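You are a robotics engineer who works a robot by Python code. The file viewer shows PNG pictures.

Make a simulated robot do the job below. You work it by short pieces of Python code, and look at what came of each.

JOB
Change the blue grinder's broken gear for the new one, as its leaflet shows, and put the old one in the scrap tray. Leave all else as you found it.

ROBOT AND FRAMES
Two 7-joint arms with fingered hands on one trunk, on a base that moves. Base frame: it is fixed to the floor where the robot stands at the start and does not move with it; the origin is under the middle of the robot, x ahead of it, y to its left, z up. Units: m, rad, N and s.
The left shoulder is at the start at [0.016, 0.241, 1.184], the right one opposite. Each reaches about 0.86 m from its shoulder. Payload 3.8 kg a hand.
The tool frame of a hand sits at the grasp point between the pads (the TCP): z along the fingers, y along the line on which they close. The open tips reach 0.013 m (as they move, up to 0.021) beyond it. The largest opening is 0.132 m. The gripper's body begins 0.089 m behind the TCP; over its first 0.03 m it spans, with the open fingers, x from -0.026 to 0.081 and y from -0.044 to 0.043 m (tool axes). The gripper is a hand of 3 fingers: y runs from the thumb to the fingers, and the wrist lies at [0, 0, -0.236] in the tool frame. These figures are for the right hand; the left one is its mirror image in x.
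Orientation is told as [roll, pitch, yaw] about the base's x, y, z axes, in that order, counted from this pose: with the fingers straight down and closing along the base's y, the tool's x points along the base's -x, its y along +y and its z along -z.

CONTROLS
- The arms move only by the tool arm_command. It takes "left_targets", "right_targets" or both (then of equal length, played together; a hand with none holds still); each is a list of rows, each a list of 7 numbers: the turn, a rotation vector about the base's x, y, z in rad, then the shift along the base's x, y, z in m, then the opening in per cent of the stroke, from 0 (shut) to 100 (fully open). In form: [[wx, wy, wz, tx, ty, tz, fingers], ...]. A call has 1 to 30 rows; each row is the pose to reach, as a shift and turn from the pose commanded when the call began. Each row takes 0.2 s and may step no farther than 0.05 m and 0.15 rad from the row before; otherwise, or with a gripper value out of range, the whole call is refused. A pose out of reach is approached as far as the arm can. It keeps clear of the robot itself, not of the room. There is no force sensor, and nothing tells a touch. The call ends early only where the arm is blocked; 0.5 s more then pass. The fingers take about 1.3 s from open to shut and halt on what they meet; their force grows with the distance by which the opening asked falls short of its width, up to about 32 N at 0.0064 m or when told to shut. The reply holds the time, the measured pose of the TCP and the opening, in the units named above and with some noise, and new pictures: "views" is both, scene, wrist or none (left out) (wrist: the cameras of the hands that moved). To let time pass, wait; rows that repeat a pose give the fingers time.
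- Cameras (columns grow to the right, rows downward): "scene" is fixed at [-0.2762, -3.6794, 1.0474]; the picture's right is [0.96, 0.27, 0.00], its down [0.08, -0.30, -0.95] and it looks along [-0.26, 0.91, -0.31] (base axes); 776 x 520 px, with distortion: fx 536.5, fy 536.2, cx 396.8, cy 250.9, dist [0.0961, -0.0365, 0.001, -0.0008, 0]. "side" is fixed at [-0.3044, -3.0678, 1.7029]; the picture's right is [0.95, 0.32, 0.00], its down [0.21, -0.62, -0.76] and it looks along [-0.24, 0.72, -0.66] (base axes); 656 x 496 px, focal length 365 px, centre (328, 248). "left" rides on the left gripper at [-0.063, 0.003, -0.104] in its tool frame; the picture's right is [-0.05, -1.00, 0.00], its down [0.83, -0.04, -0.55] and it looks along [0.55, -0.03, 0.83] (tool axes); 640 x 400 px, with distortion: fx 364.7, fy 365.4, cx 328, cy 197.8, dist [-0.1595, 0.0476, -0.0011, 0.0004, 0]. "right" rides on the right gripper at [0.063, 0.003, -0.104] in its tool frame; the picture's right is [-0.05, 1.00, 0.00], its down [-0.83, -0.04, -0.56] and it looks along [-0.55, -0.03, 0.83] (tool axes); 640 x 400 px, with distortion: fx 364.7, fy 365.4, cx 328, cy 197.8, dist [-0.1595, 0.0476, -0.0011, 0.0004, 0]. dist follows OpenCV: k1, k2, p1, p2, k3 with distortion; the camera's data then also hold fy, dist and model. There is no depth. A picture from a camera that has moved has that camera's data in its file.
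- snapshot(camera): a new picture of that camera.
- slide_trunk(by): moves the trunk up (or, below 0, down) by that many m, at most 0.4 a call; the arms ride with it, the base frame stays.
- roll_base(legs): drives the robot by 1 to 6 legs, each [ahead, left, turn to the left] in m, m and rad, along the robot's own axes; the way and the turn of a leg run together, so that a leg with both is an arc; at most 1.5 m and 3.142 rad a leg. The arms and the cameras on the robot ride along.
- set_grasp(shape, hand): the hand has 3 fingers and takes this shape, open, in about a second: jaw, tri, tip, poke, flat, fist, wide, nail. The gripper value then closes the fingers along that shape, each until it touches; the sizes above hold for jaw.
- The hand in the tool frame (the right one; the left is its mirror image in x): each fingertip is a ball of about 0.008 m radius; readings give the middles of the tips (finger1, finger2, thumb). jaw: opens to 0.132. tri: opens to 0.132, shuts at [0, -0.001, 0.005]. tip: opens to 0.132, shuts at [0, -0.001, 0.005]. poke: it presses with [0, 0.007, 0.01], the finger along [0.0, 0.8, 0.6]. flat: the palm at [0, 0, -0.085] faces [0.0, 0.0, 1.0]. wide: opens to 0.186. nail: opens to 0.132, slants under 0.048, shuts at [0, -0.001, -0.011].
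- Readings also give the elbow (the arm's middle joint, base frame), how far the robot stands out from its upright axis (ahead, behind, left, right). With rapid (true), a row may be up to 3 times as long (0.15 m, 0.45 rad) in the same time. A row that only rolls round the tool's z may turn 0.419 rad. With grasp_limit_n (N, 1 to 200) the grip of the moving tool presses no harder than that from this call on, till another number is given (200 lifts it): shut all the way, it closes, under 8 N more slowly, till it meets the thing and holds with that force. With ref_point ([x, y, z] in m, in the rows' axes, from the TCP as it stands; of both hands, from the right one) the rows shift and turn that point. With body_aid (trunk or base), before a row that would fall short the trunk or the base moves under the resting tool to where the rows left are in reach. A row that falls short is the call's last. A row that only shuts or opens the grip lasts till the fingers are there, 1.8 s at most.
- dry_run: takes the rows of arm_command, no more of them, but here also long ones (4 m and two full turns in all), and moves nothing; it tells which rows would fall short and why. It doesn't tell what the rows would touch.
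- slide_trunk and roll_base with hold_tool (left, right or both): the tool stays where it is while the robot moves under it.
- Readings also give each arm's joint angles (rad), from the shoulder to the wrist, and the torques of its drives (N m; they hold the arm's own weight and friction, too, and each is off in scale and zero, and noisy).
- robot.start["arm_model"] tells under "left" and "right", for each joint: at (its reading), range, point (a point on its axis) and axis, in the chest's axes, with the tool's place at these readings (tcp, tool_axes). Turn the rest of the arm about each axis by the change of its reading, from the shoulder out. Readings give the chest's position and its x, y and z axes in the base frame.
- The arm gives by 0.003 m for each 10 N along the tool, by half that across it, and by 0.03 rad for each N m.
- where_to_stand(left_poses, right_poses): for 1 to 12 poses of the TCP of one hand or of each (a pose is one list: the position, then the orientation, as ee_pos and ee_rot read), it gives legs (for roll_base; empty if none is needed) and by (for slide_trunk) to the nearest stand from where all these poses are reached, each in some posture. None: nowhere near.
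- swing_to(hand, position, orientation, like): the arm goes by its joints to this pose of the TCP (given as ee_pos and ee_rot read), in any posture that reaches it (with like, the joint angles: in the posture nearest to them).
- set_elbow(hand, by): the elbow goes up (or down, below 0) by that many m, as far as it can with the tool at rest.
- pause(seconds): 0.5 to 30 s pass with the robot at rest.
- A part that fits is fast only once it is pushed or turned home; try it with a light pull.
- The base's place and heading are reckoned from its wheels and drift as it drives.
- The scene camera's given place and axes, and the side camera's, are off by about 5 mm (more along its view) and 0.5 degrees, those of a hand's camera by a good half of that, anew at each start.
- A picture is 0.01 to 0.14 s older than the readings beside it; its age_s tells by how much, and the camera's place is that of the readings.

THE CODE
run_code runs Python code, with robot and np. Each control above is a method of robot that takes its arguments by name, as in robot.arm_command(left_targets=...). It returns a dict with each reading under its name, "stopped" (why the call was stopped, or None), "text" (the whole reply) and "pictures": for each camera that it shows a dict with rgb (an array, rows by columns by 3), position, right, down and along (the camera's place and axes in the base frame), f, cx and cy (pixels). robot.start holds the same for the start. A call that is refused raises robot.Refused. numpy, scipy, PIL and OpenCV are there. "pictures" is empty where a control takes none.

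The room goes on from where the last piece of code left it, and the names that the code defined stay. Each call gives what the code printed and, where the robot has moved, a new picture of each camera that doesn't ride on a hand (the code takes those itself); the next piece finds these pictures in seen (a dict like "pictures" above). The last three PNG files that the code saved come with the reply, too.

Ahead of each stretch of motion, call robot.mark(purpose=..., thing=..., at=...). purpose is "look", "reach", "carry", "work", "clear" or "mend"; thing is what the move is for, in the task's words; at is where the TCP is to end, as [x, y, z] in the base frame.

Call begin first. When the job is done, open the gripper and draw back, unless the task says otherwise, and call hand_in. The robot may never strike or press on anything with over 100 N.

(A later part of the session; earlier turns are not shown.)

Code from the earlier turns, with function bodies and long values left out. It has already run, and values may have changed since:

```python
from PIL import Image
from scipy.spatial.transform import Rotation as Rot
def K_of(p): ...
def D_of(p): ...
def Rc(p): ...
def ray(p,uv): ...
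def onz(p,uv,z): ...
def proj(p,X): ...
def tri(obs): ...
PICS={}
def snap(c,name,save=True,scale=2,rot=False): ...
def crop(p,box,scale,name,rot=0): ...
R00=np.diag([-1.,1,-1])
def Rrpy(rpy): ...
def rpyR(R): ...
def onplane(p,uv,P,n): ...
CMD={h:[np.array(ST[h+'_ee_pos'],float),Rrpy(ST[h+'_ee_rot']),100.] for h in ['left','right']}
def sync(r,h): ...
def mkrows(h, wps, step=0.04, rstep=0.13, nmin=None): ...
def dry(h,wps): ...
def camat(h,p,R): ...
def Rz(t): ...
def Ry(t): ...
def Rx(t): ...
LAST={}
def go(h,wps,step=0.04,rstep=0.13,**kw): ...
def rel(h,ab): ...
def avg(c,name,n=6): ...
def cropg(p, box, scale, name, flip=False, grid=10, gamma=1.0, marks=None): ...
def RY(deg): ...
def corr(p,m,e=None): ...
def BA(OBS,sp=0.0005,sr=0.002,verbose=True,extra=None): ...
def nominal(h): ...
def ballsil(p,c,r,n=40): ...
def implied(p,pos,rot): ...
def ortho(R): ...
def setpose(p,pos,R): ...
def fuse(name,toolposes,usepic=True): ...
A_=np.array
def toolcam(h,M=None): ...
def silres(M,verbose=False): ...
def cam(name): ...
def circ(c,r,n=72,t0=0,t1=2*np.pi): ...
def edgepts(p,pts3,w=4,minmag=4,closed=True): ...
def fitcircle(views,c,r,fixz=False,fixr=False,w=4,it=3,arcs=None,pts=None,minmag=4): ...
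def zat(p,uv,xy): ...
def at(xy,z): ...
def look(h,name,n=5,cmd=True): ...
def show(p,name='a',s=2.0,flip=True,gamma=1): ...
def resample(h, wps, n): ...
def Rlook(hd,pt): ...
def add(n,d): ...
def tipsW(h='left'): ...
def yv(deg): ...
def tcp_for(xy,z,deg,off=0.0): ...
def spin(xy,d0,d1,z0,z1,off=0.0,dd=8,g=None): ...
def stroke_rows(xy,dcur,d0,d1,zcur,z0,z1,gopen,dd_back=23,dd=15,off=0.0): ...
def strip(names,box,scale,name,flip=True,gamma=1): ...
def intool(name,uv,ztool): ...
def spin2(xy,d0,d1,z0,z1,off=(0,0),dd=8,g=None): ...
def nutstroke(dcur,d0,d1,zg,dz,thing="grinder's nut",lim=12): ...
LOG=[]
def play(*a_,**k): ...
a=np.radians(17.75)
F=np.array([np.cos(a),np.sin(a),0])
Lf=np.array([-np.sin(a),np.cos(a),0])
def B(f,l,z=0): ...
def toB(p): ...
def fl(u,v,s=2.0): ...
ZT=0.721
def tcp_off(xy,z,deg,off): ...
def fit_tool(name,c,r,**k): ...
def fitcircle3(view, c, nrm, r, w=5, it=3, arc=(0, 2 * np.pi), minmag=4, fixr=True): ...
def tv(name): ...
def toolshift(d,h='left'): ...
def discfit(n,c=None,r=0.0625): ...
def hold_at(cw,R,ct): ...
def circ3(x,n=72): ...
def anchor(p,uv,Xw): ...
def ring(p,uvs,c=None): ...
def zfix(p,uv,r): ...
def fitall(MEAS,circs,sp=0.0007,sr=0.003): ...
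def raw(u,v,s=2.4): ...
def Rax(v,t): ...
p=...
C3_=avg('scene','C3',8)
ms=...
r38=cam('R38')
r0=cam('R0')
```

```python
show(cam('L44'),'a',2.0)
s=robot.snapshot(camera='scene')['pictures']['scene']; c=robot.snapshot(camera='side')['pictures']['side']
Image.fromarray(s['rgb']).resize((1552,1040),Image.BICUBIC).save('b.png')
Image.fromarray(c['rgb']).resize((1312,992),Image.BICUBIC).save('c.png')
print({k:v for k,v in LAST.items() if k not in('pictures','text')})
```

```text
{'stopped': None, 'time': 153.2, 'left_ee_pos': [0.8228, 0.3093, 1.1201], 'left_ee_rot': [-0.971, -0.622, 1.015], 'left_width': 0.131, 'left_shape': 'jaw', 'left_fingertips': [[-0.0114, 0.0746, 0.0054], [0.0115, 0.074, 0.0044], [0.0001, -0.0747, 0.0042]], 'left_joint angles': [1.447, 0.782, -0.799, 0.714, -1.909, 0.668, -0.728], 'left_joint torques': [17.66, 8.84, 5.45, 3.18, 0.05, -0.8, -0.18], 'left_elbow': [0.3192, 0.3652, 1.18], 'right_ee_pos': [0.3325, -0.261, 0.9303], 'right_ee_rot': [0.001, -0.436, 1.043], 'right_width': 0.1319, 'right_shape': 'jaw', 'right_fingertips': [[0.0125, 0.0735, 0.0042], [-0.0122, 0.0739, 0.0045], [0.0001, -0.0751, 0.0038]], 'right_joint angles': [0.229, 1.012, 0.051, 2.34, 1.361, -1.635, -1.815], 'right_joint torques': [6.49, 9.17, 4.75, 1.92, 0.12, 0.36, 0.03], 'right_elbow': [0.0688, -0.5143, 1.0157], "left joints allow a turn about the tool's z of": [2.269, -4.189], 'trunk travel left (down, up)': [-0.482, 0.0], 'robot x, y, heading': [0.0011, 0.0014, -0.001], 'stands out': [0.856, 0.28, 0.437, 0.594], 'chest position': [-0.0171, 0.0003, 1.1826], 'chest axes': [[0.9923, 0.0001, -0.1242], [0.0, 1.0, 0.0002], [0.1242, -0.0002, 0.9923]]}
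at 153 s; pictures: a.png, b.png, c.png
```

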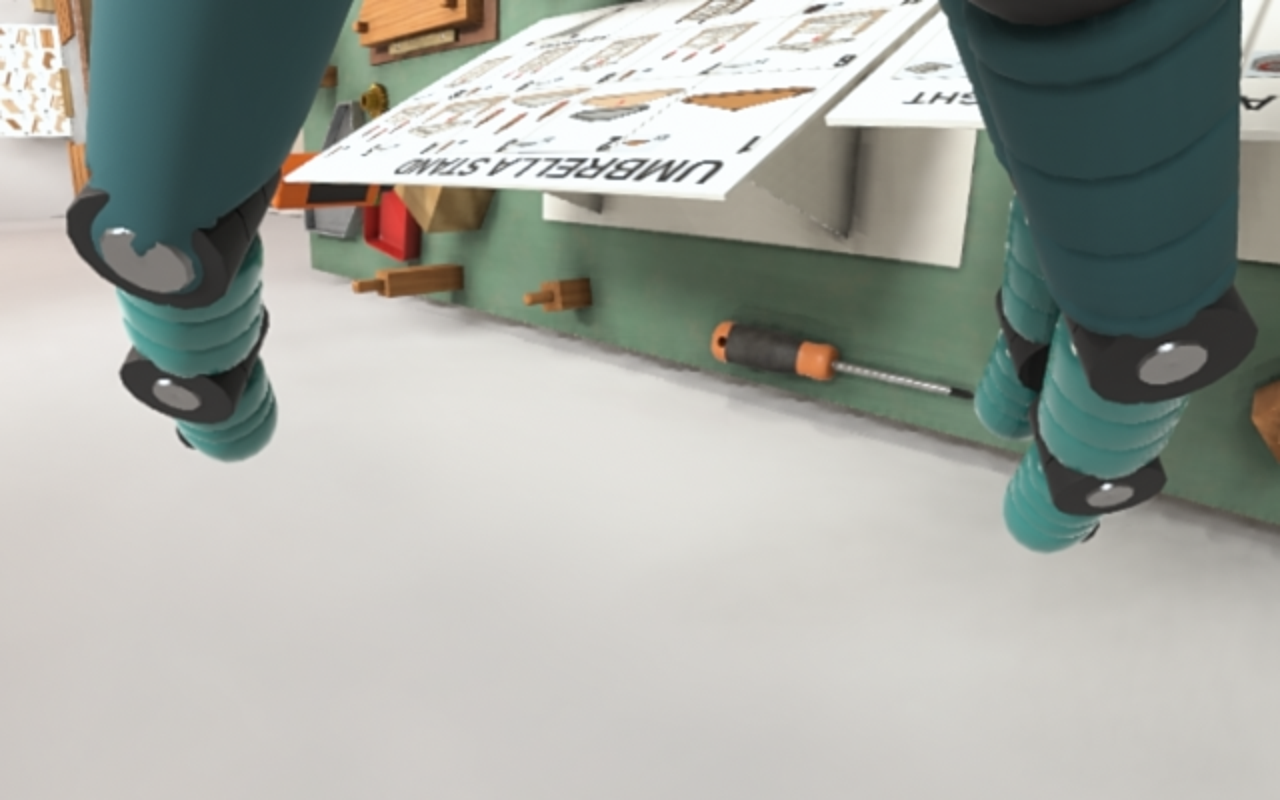

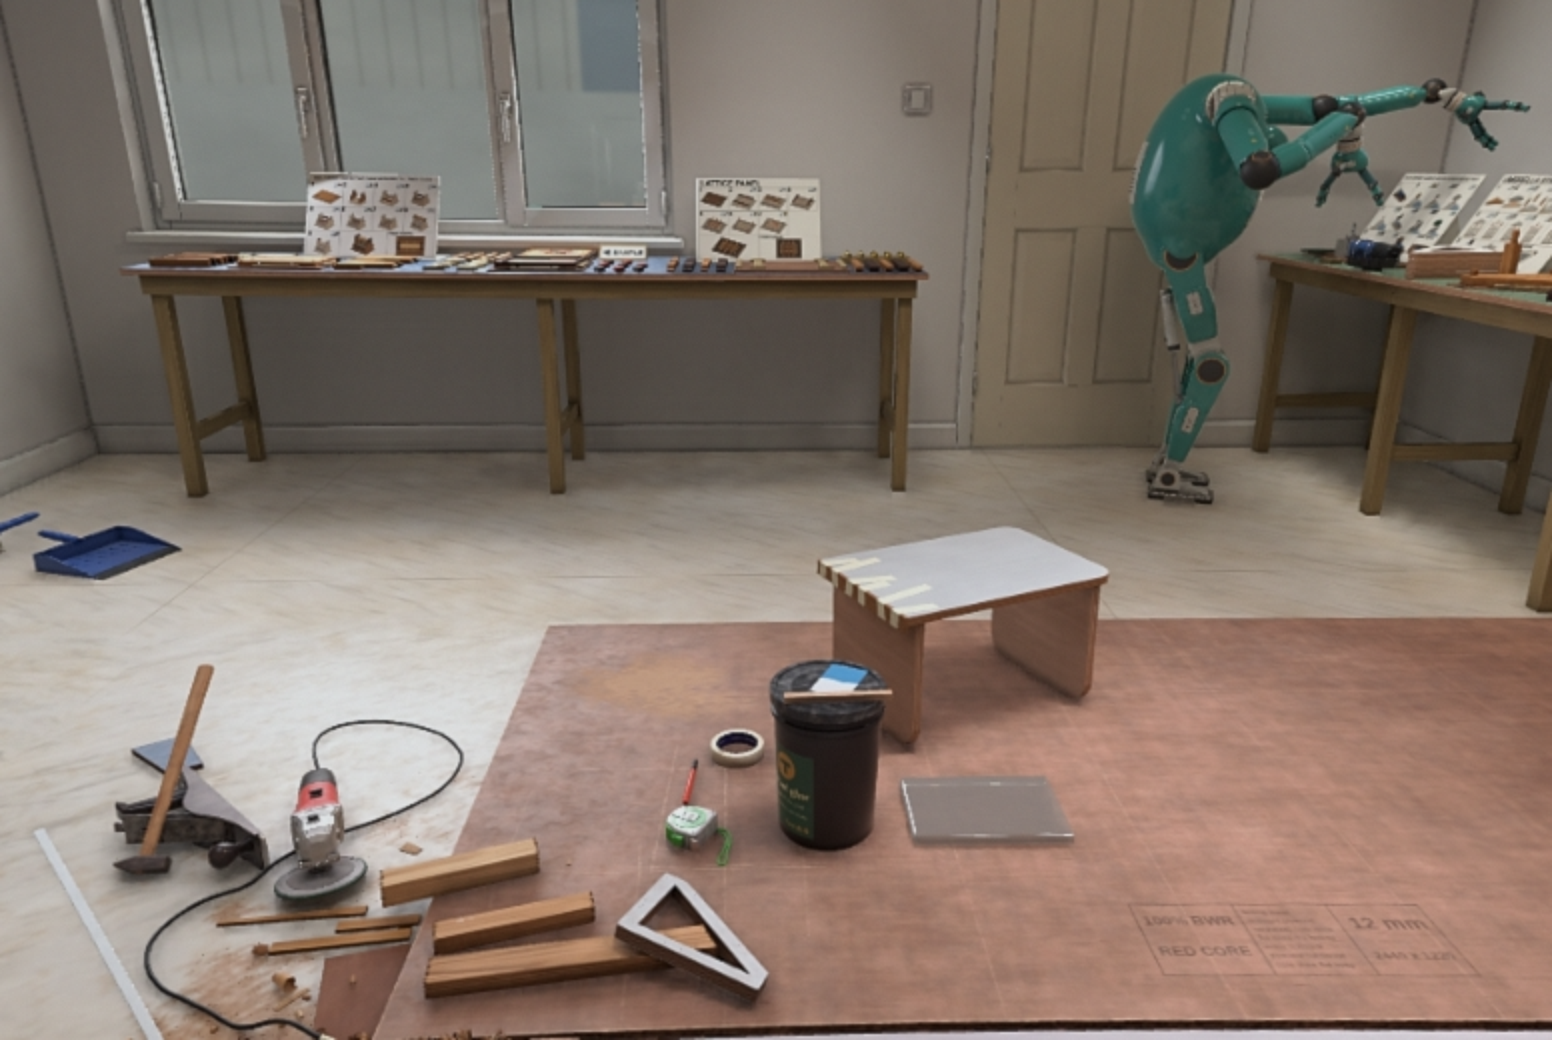

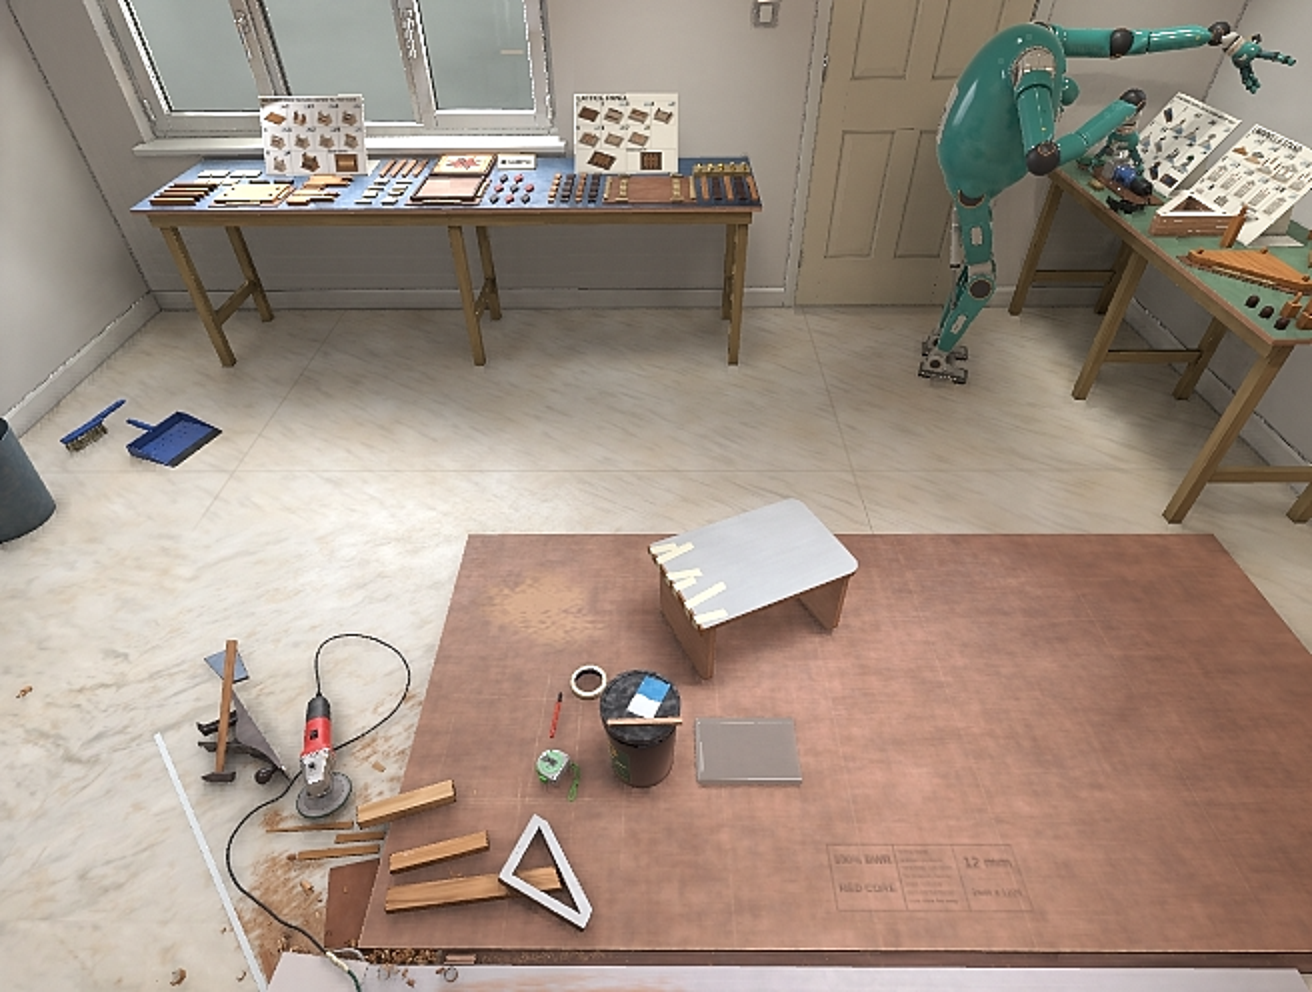

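```python
am=robot.start['arm_model']
for h in ['left','right']:
    print(h)
    for k,v in am[h].items(): print(' ',k,v)
show(cam('L44'),'a',2.0,flip=False)
cropg(cam('L44'),(380,240,530,400),6,'b',flip=False,grid=20)
print([ (k, np.round(toB(PICS[k]['position']),2)) for k in PICS if k[0] in 'LR' and k in('L1','L2','L3','L3b','L4','R1','R2','R3','R4')])
```

```text
left
  at [0.7182, 1.4844, -0.60092, 1.74166, -1.60448, 1.53711, -1.14965]
  range [[-1.15192, 2.96706], [-0.40143, 2.56563], [-2.56563, 2.56563], [0.03491, 2.51327], [-2.86234, 2.86234], [-2.00713, 2.00713], [-3.00197, 3.00197]]
  point [[0.02, 0.1739, 0.0], [0.0334, 0.2414, 0.0048], [0.0574, 0.3351, 0.0051], [0.1419, 0.5464, 0.008], [0.2406, 0.5345, 0.0158], [0.4247, 0.4519, 0.0315], [0.4314, 0.4519, -0.0231]]
  axis [[0.0, -0.9553, -0.2955], [0.753, -0.1945, 0.6286], [-0.248, -0.9688, -0.0026], [0.077, -0.017, -0.9969], [-0.9095, 0.4085, -0.0773], [0.4057, 0.9127, 0.0496], [-0.1213, 0.0, 0.9926]]
  slides [False, False, False, False, False, False, False]
  tcp [0.4534, 0.4519, -0.2031]
  tool_axes [[-0.9926, 0.0, -0.1213], [0.0, 1.0, 0.0], [0.1213, 0.0, -0.9926]]
right
  at [1.53659, 0.38868, -1.33622, 1.6825, 1.43553, -1.50744, 0.02583]
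  range [[-1.15192, 2.96706], [-0.40143, 2.56563], [-2.56563, 2.56563], [0.03491, 2.51327], [-2.86234, 2.86234], [-2.00713, 2.00713], [-3.00197, 3.00197]]
  point [[0.02, -0.1739, 0.0], [0.0404, -0.2371, 0.0188], [0.1367, -0.2462, 0.0182], [0.3641, -0.2382, 0.0148], [0.392, -0.1427, 0.0081], [0.3885, 0.0592, -0.0053], [0.3951, 0.0592, -0.0599]]
  axis [[0.0, -0.9553, 0.2955], [-0.0341, -0.2953, -0.9548], [0.9955, -0.0947, -0.0063], [0.0126, 0.0663, 0.9977], [-0.0176, 0.9977, -0.0661], [0.9923, 0.0255, 0.1209], [0.1209, -0.0002, -0.9927]]
  slides [False, False, False, False, False, False, False]
  tcp [0.417, 0.0591, -0.2399]
  tool_axes [[-0.9927, 0.0003, -0.1209], [0.0004, 1.0, -0.0002], [0.1209, -0.0002, -0.9927]]
[('L1', array([-0.07,  0.  ,  1.07])), ('R1', array([-0.25, -0.24,  1.  ])), ('L2', array([-0.12,  0.02,  1.1 ])), ('L3', array([0.  , 0.07, 1.07])), ('R2', array([-0.24, -0.55,  1.06])), ('R3', array([-0.32, -0.63,  1.1 ])), ('L3b', array([0.  , 0.07, 1.07])), ('L4', array([-0.01, -0.06,  0.98])), ('R4', array([-0.27, -0.34,  0.99]))]
at 153 s; pictures: a.png, b.png
```

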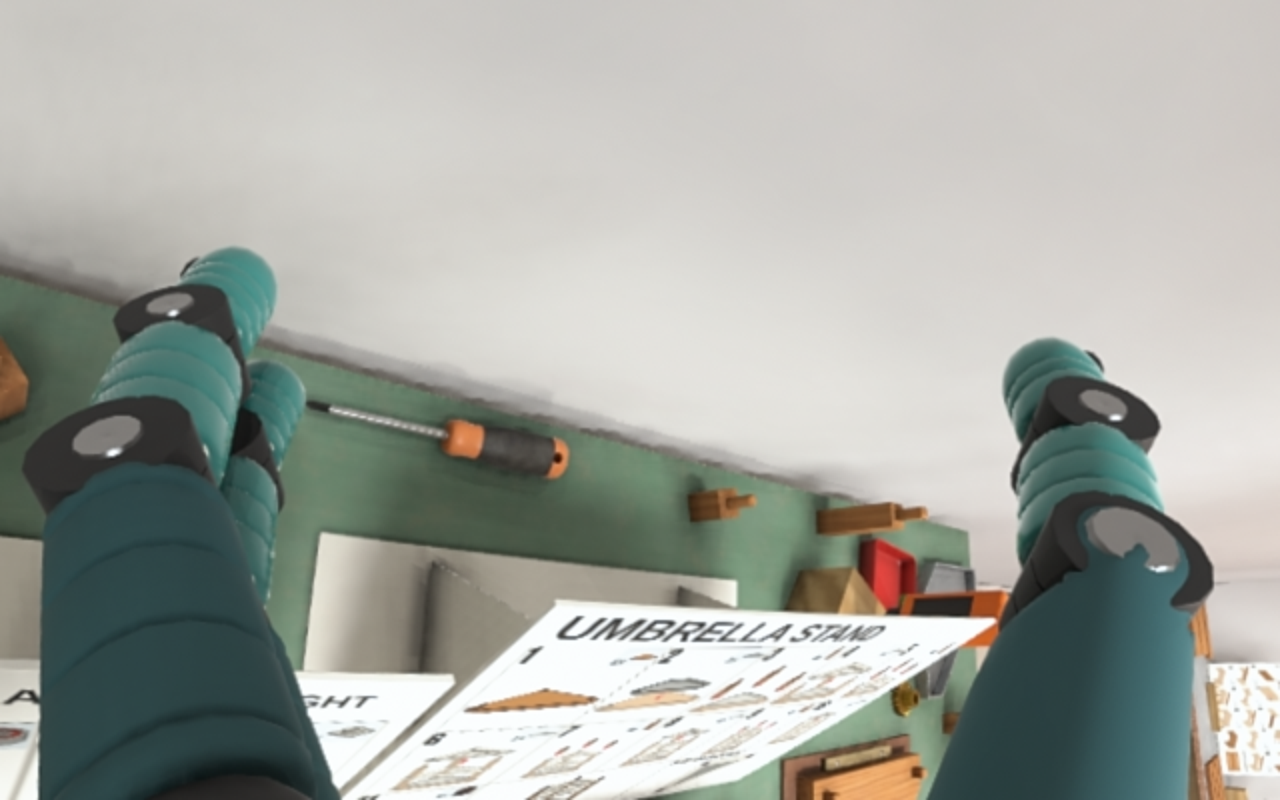

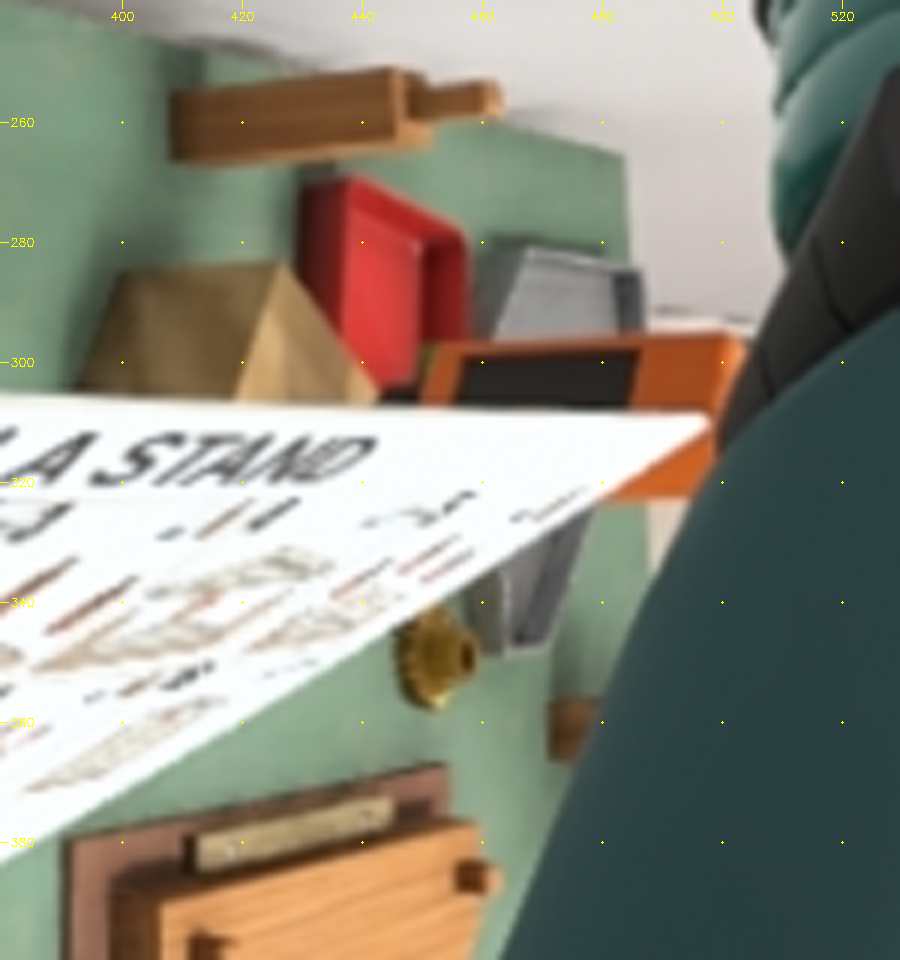

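```python
Rtrav=Ry(-np.radians(12))@RY(175)
mid=Rot.from_rotvec(0.45*Rot.from_matrix(Rtrav@CMD['left'][1].T).as_rotvec()).as_matrix()@CMD['left'][1]
print(np.round(mid,2), np.round(Rot.from_matrix(Rtrav@CMD['left'][1].T).as_rotvec(),2))
wp=[((0.56,0.28,1.12),mid,100),((0.39,0.24,1.06),Rtrav,100)]
dry('left',wp)
G=B(-0.35,-0.90); print(G)
def legs_to(xy,hd):
    x,y,h=LAST['robot x, y, heading']; d=np.array(xy[:2])-[x,y]; c,s=np.cos(h),np.sin(h)
    return [c*d[0]+s*d[1],-s*d[0]+c*d[1],hd-h]
print(legs_to(G,np.radians(-7.25)))
```

```text
[[ 0.28 -0.69  0.67]
 [-0.96 -0.2   0.2 ]
 [-0.   -0.7  -0.71]] [-1.36  0.62  1.92]
every row is in reach
left fingertips at the last pose, as now bent (base frame): [[0.373, 0.168, 1.052], [0.396, 0.165, 1.057], [0.397, 0.315, 1.058]]
[ 0.4108 -0.6007  0.    ]
[np.float64(0.41034119300440536), np.float64(-0.6016486840384568), np.float64(-0.1255363707695889)]
at 153 s; pictures: scene, side
```

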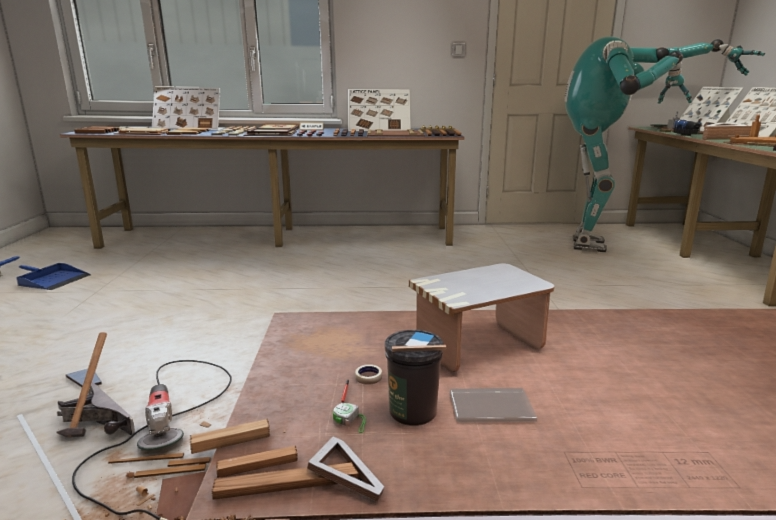

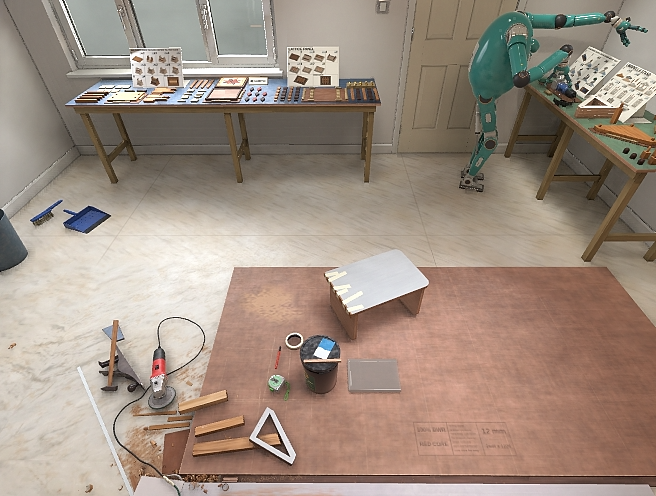

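```python
def legs_to(xy,hd):
    x,y,h=LAST['robot x, y, heading']; d=np.array(xy[:2])-[x,y]; t=hd-h; c,s=np.cos(h+t/2),np.sin(h+t/2)
    k=1 if abs(t)<1e-3 else (t/2)/np.sin(t/2)
    return [float(k*(c*d[0]+s*d[1])),float(k*(-s*d[0]+c*d[1])),float(t)]
def after(r):
    LAST.clear(); LAST.update(r)
    for h in('left','right'): sync(r,h)
    print(r['stopped'],'base',r['robot x, y, heading'],'bench',np.round(toB(at(r['robot x, y, heading'][:2],0)),3),'chest',r['chest position'],r['chest axes'][0])
    for h in('left','right'): print(h,r[h+'_ee_pos'],r[h+'_ee_rot'],np.round(toB(A_(r[h+'_ee_pos'])),3),r[h+'_width'],r[h+'_joint angles'],'elbow',np.round(toB(A_(r[h+'_elbow'])),3))
robot.mark(purpose='reach',thing='new gear',at=list(map(float,B(0.194,-1.0,0.745))))
play(left=resample('left',wp,21))
r=robot.roll_base(legs=[legs_to(G,np.radians(-7.25))]); after(r)
pl=look('left','L45'); pr=look('right','R45')
show(pl,'a',2.0,flip=False); show(pr,'b',2.0,flip=False)
```

```text
left t 157.9 pos [0.3906 0.2409 1.06  ] rot [-0.014  0.205  3.058] err mm [0.6 0.9 0. ] rerr [-0.004  0.004  0.005] w 0.131 
  q [1.307, 1.335, -0.778, 2.203, -1.522, 1.696, 2.653] 
  tau [11.13, 6.01, 6.91, -1.51, -0.23, 0.02, -0.21]
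None base [0.411, -0.5697, -0.104] bench [-0.34  -0.871  0.   ] chest [0.3919, -0.5718, 1.1837] [0.9872, -0.1058, -0.1192]
left [0.8248, -0.3742, 1.0605] [-0.017, 0.206, 2.944] [ 0.113 -0.811  1.06 ] 0.131 [1.309, 1.333, -0.782, 2.203, -1.525, 1.7, 2.651] elbow [ 0.054 -0.497  1.224]
right [0.7136, -0.8674, 0.9305] [0.002, -0.435, 0.937] [-0.143 -1.246  0.93 ] 0.1319 [0.227, 1.011, 0.045, 2.337, 1.358, -1.635, -1.817] elbow [-0.486 -1.372  1.016]
at 163 s; pictures: scene, side, a.png, b.png
```

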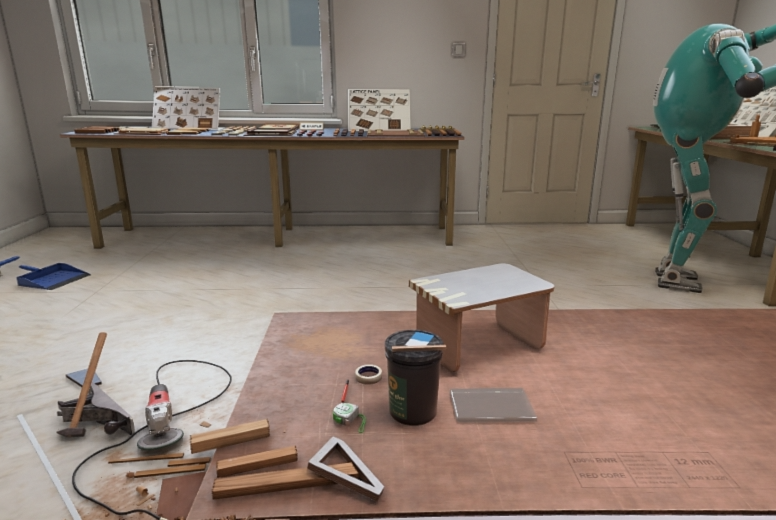

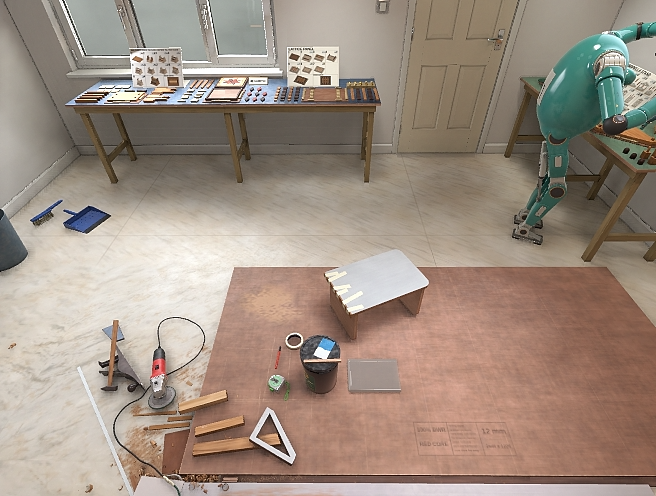

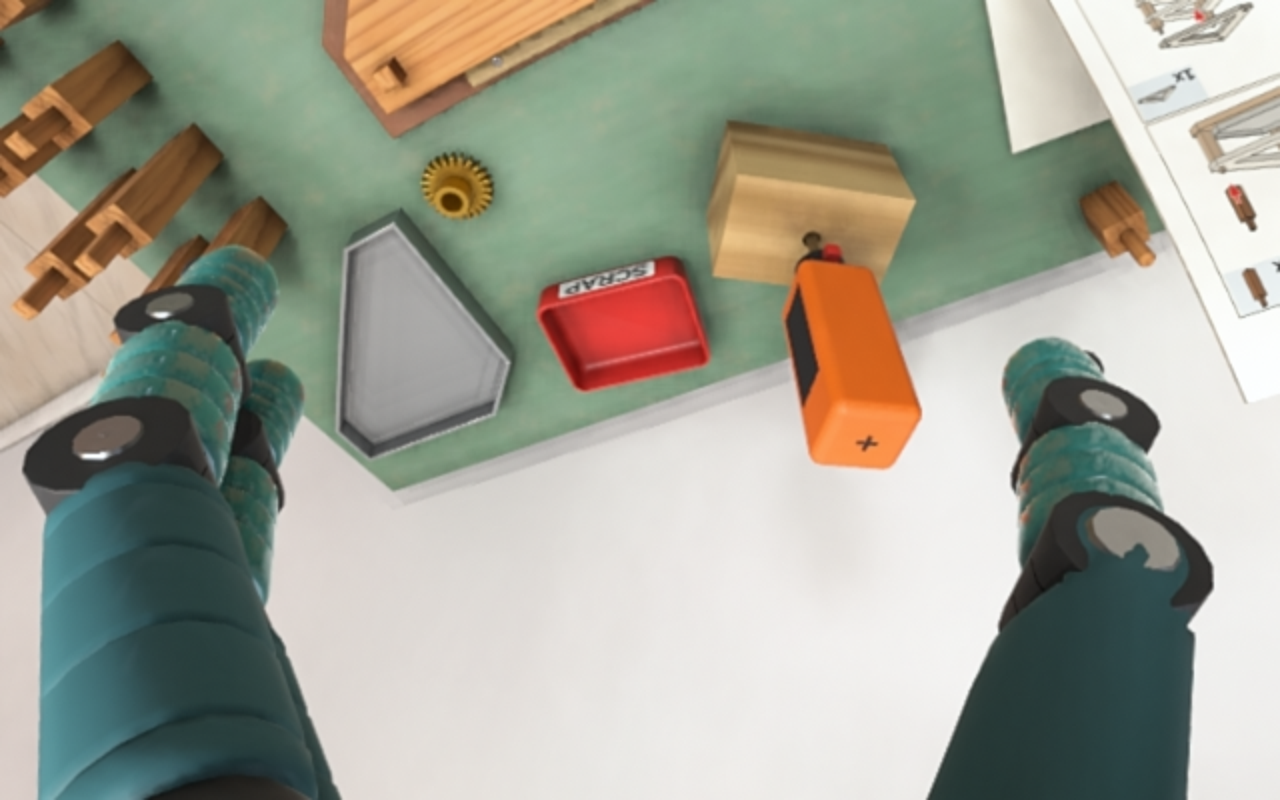

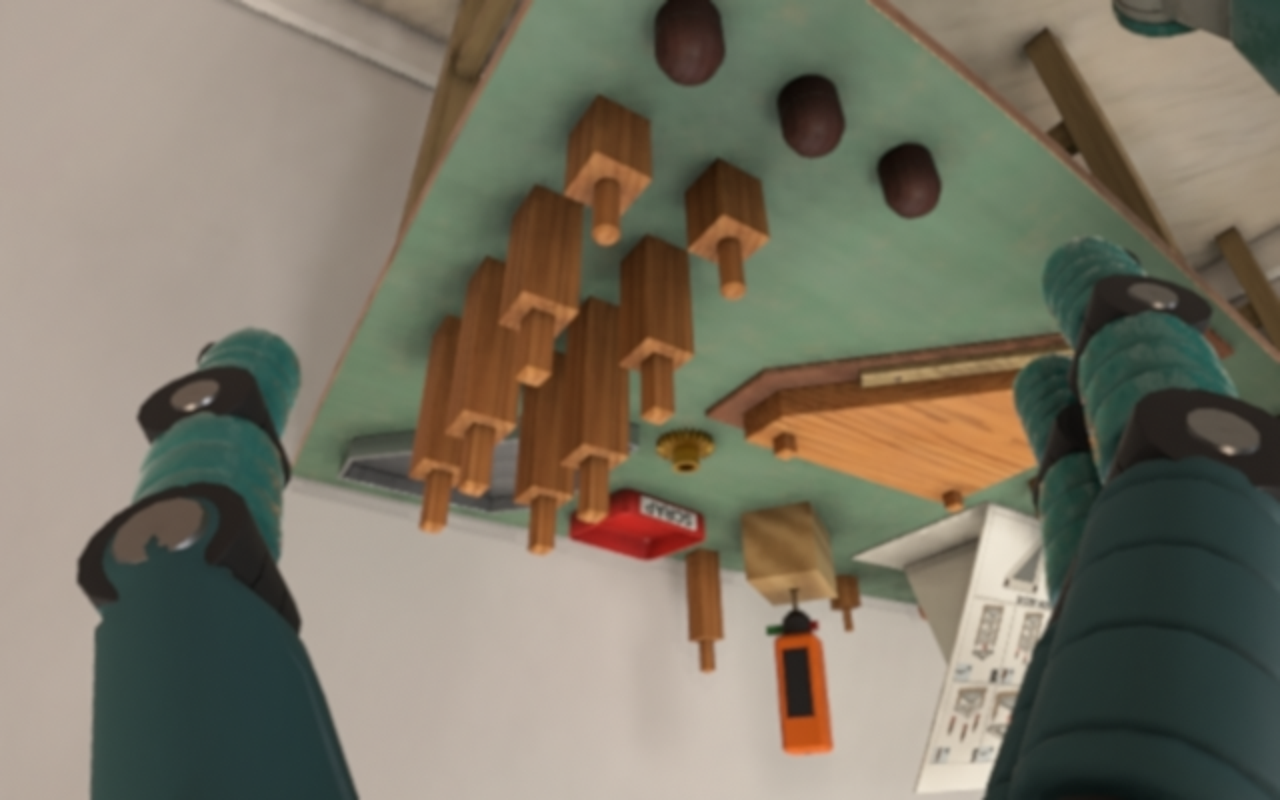

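```python
cropg(pl,(345,50,475,245),6,'a',flip=True,grid=20)
cropg(pr,(360,240,440,390),7,'b',flip=True,grid=20)
cropg(pl,(200,65,260,120),14,'c',flip=True,grid=10)
```

```text
at 163 s; pictures: a.png, b.png, c.png
```

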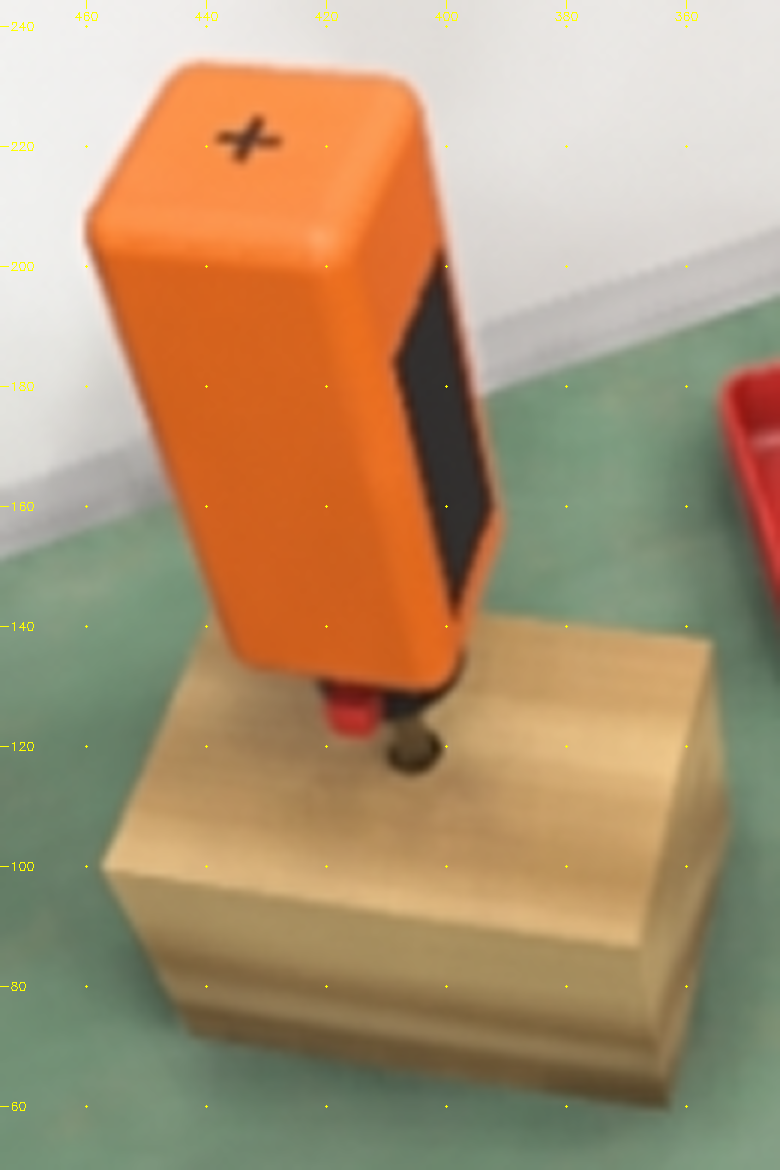

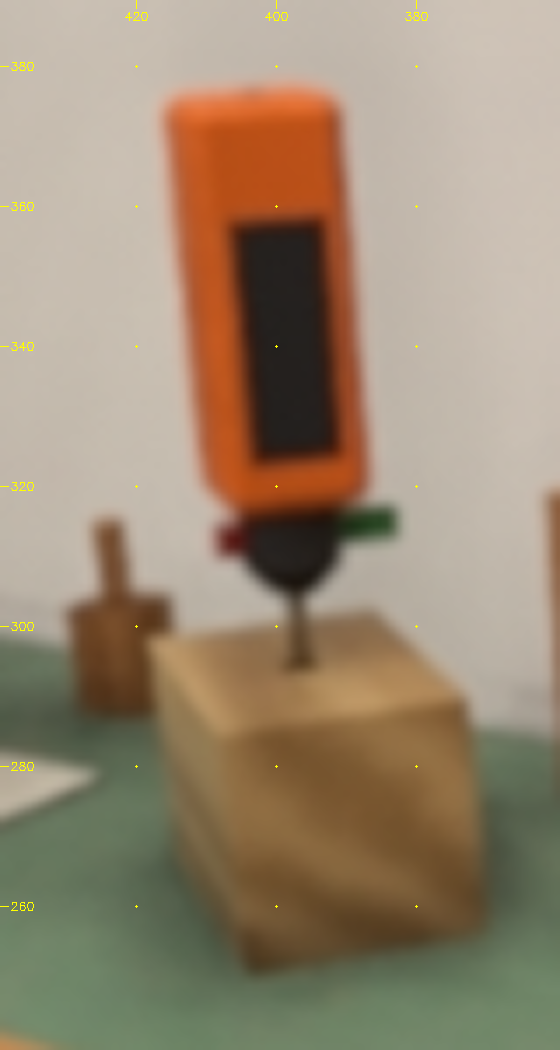

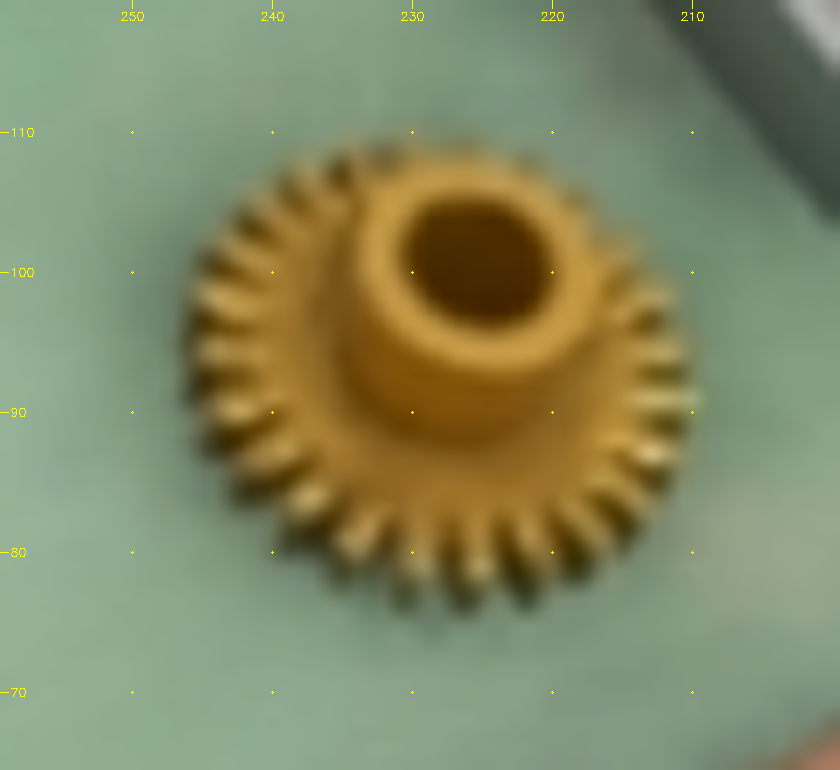

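```python
def T2(a,b,n=''):
    X,e=tri([(pl,a),(pr,b)]); print(n,np.round(toB(X),4),e); return X
top=T2((433,221.3),(403.5,376),'top')
hole=T2((405.5,119.3),(396.7,294.5),'hole')
c1=T2((457.3,100),(418,297),'blk nl'); c2=T2((368,87),(407.5,284.5),'blk nr'); c3=T2((356,137.5),(373,289),'blk fr'); c4=T2((363,60),(403.5,250.5),'blk nr bottom')
gh=T2((225.4,100.8),(343,233.5),'gear hub')
red=T2((415.5,125.5),(408.3,312.3),'red end')
for uv in [(363,60),(443.5,72)]: print(np.round(toB(onz(pl,uv,ZT)),4))
print('gear base',np.round(toB(onz(pl,(228.5,92.5),ZT+0.004)),4))
cropg(pr,(320,205,365,245),16,'a',flip=True,grid=10)
cropg(pl,(255,115,365,205),8,'b',flip=True,grid=10)
```

```text
top [ 0.293  -0.7933  0.9458] [array([-0.2,  1. ]), array([ 0.3, -0.4])]
hole [ 0.2899 -0.7922  0.791 ] [array([-0.1,  0.7]), array([ 0.3, -0.3])]
blk nl [ 0.2919 -0.729   0.7879] [array([-0.1,  0.3]), array([ 0.1, -0.1])]
blk nr [ 0.2328 -0.817   0.7902] [array([-0.2,  1.4]), array([ 0.7, -0.5])]
blk fr [ 0.2892 -0.8552  0.7892] [array([-0. ,  0.1]), array([ 0., -0.])]
blk nr bottom [ 0.2323 -0.8168  0.7218] [array([-0.1,  1.1]), array([ 0.6, -0.4])]
gear hub [ 0.1929 -0.9917  0.7451] [array([-0. ,  0.5]), array([ 0.3, -0.3])]
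red end [ 0.2739 -0.7824  0.8301] [array([-0.1,  0.3]), array([ 0.1, -0.1])]
[ 0.2314 -0.8162  0.721 ]
[ 0.2902 -0.7282  0.721 ]
gear base [ 0.1919 -0.9909  0.725 ]
at 163 s; pictures: a.png, b.png
```

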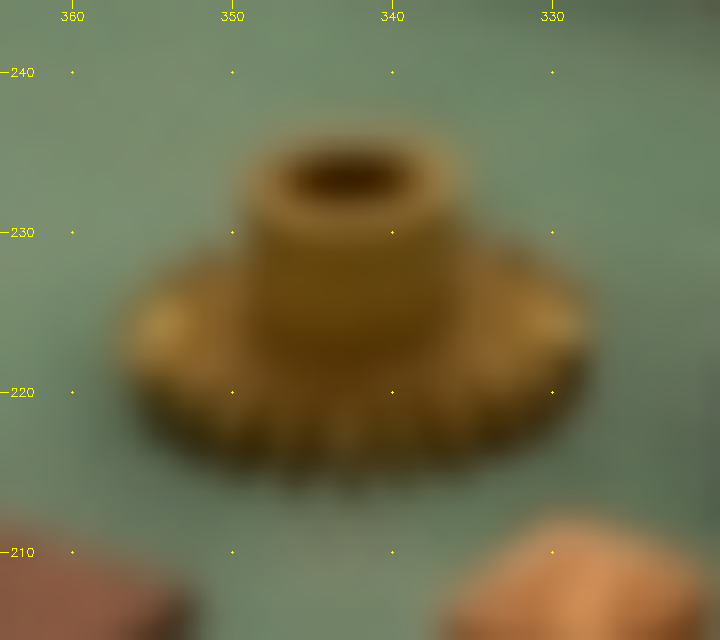

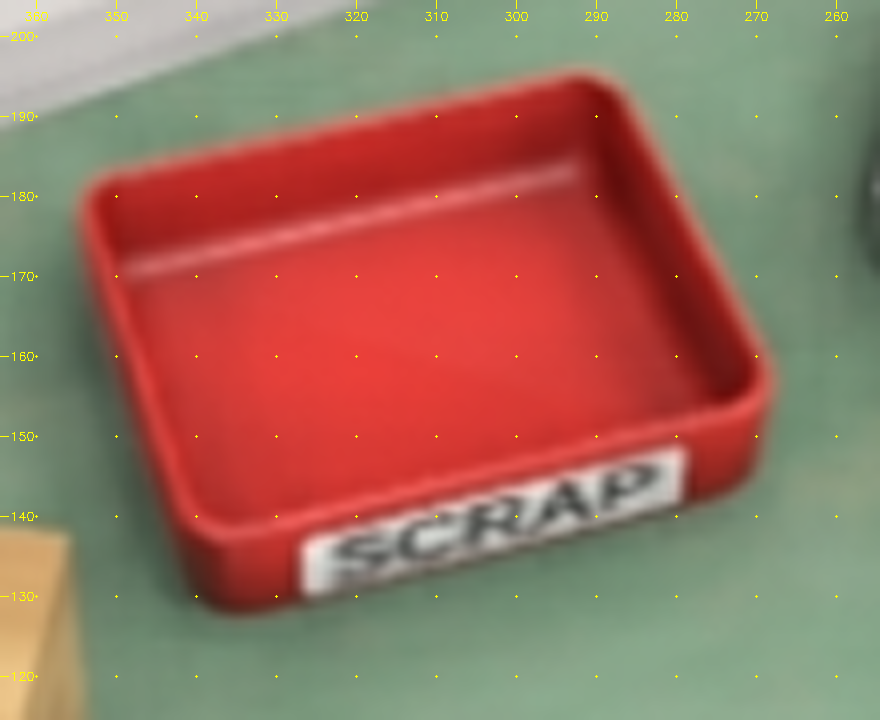

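```python
zt=0.7451
for n,pts,z in [('hub out',[(233.8,101.5),(216.4,100),(225,108.3),(224,93.3)],zt),('hole',[(230.8,101.5),(219.8,100.2),(226,105.5),(224.5,96.2)],zt),('teeth',[(246.3,96),(209.8,91),(225.5,77.8)],0.729)]:
    P=A_([onz(pl,u,z) for u in pts]); A=np.c_[2*P[:,:2],np.ones(len(P))]; s=np.linalg.lstsq(A,(P[:,:2]**2).sum(1),rcond=None)[0]; print(n,np.round(toB(at(s[:2],z)),4),np.sqrt(s[2]+s[0]**2+s[1]**2))
print('grey',np.round(toB(onz(pl,(200,105),ZT)),3),np.round(toB(onz(pl,(171,124),0.74)),3),'board',np.round(toB(onz(pl,(197,67),ZT)),3),np.round(toB(onz(pl,(194,56),0.745)),3))
print('tray rim',[np.round(toB(onz(pl,u,0.743)),3) for u in [(340,136),(266,154),(290,197),(356,181)]], 'tray foot',[np.round(toB(onz(pl,u,ZT)),3) for u in [(339,127),(270,143)]])
print('leaflet corner',T2((623,201),(459,396)))
print('post', np.round(toB(onz(pr,(351,277),ZT)),3), np.round(toB(zat(pr,(354,335),onz(pr,(351,278),ZT))),3))
```

```text
hub out [ 0.1923 -0.9917  0.7451] 0.011121373595866754
hole [ 0.1924 -0.9914  0.7451] 0.006934364685893402
teeth [ 0.1925 -0.9912  0.729 ] 0.024055847924503118
grey [ 0.19  -1.04   0.721] [ 0.188 -1.084  0.74 ] board [ 0.144 -1.007  0.721] [ 0.125 -0.988  0.745]
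tray rim [array([ 0.31 , -0.885,  0.743]), array([ 0.291, -0.993,  0.743]), array([ 0.382, -1.006,  0.743]), array([ 0.397, -0.898,  0.743])] tray foot [array([ 0.31 , -0.885,  0.721]), array([ 0.29 , -0.988,  0.721])]
 [ 0.2849 -0.6533  0.9868] [array([ 0.1, -0.3]), array([-0.1,  0.1])]
leaflet corner [ 0.9403 -0.1721  0.9868]
post [ 0.41  -0.813  0.721] [ 0.416 -0.809  0.851]
at 163 s; pictures: none, as the robot has not moved
```

```python
seenw=set()
for e in LOG:
    k=round(e['left_width'],3)
    if k not in seenw:
        seenw.add(k)
rows=sorted([(e['left_width'],e['left_fingertips'],e['cmdL'][2]) for e in LOG],key=lambda t:t[0])
last=-1
for w,t,g in rows:
    if w-last>0.003: print(w,g,t); last=w
GN=B(0.1924,-0.9914,0.7451)
dry('left',[(at(GN,0.83),RY(165),40),(at(GN,0.747),RY(165),36)])
```

```text
0.0161 0.0 [[-0.0115, 0.0112, 0.0038], [0.0125, 0.0108, 0.0032], [-0.0001, -0.0126, 0.0022]]
0.0212 0.0 [[-0.0122, 0.0155, 0.0052], [0.0121, 0.0174, 0.0052], [0.0002, -0.0209, 0.0041]]
0.0277 0.0 [[-0.0115, 0.0213, 0.0045], [0.0117, 0.0205, 0.005], [0.0, -0.0219, 0.0037]]
0.0355 28.0 [[-0.0115, 0.0262, 0.0046], [0.0118, 0.0265, 0.0052], [-0.0001, -0.0266, 0.0047]]
0.0387 30.0 [[-0.0122, 0.0271, 0.0055], [0.0118, 0.0277, 0.0048], [0.0003, -0.0292, 0.0037]]
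0.0435 33.0 [[-0.0123, 0.0296, 0.0051], [0.012, 0.0299, 0.0051], [-0.0004, -0.0311, 0.0042]]
0.0468 36 [[-0.0121, 0.0325, 0.0048], [0.0125, 0.0318, 0.0049], [-0.0005, -0.0327, 0.0036]]
0.0844 60.0 [[-0.0118, 0.0487, 0.0051], [0.0117, 0.0491, 0.0047], [-0.0001, -0.0519, 0.005]]
0.0879 0.0 [[-0.0118, 0.0516, 0.0063], [0.0122, 0.0525, 0.0062], [0.0001, -0.0529, 0.0048]]
0.1018 0.0 [[-0.0112, 0.0546, 0.0049], [0.0122, 0.0589, 0.0058], [0.0004, -0.0639, 0.0039]]
0.1059 0.0 [[-0.0122, 0.0538, 0.0058], [0.012, 0.0627, 0.0059], [0.0001, -0.0582, 0.0056]]
0.1098 0.0 [[-0.0121, 0.0578, 0.0065], [0.0121, 0.0648, 0.0061], [0.0, -0.0653, 0.0054]]
0.1128 0.0 [[-0.0126, 0.0618, 0.0049], [0.0117, 0.065, 0.0045], [-0.0008, -0.0694, 0.0044]]
0.131 100.0 [[-0.012, 0.074, 0.0053], [0.0118, 0.0741, 0.005], [-0.0001, -0.076, 0.003]]
every row is in reach
left fingertips at the last pose, as now bent (base frame): [[0.925, -0.591, 0.742], [0.948, -0.597, 0.742], [0.974, -0.45, 0.744]]
at 163 s; pictures: scene, side
```

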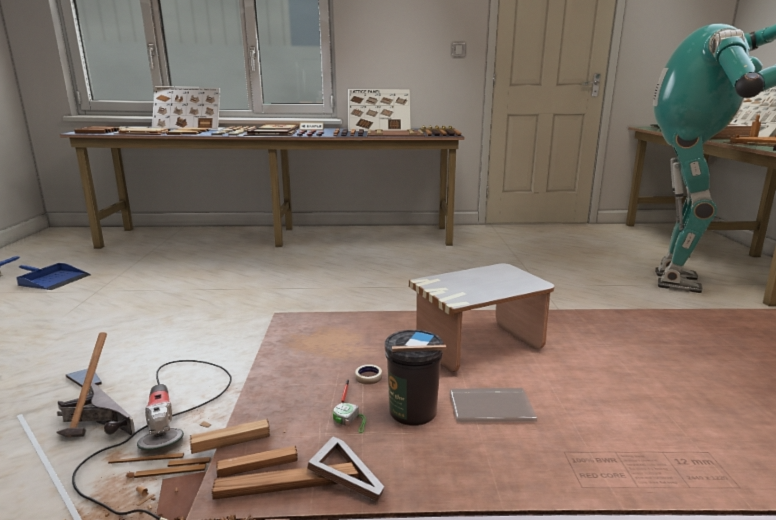

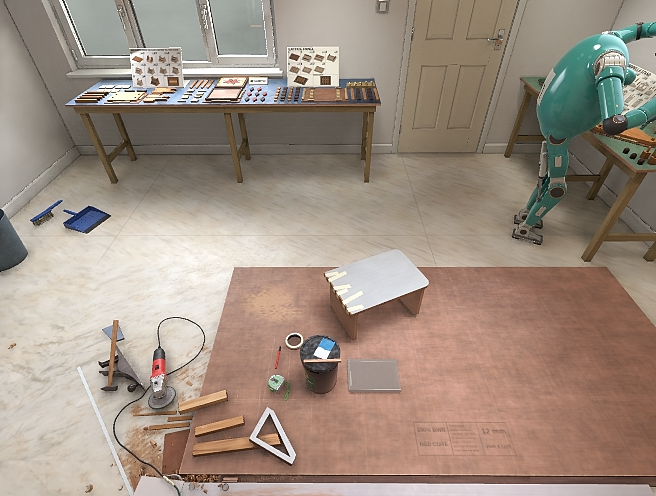

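```python
robot.mark(purpose='reach',thing='new gear',at=list(map(float,at(GN,0.747))))
play(left=resample('left',[(at(GN,0.84)+A_([-0.01,0.015,0]),RY(165),42),(at(GN,0.795),RY(165),36)],10))
p=look('left','L46')
c,r,m,E=fitcircle([p,pl],GN,0.0069,w=5); print(toB(c),r,m)
c2,r2,m,E2=fitcircle([p],GN,0.011,fixz=True,w=5); print(toB(c2),r2,m)
show(p,'a',2.0,flip=True)
u=proj(p,GN)[0].astype(int)
cropg(p,(u[0]-70,max(0,u[1]-75),u[0]+70,u[1]+55),7,'b',flip=True,grid=20,marks=[proj(p,circ(c,r,24)),proj(p,circ(c2,r2,24))])
```

```text
left t 166.0 pos [ 0.9545 -0.5249  0.7972] rot [-0.001  0.003  2.884] err mm [-0.8 -2.6  2.2] rerr [ 0.    -0.003  0.004] w 0.0431 
  q [1.25, 0.515, -1.154, 1.141, -1.892, 1.433, 2.262] 
  tau [15.66, 5.87, 6.85, 2.41, -0.09, -0.08, -0.15]
[ 0.191  -0.9891  0.7491] 0.006906196293779487 0.1974347353782802
[ 0.1928 -0.9899  0.7451] 0.010917537979784528 0.045918404748468075
at 166 s; pictures: scene, side, a.png, b.png
```

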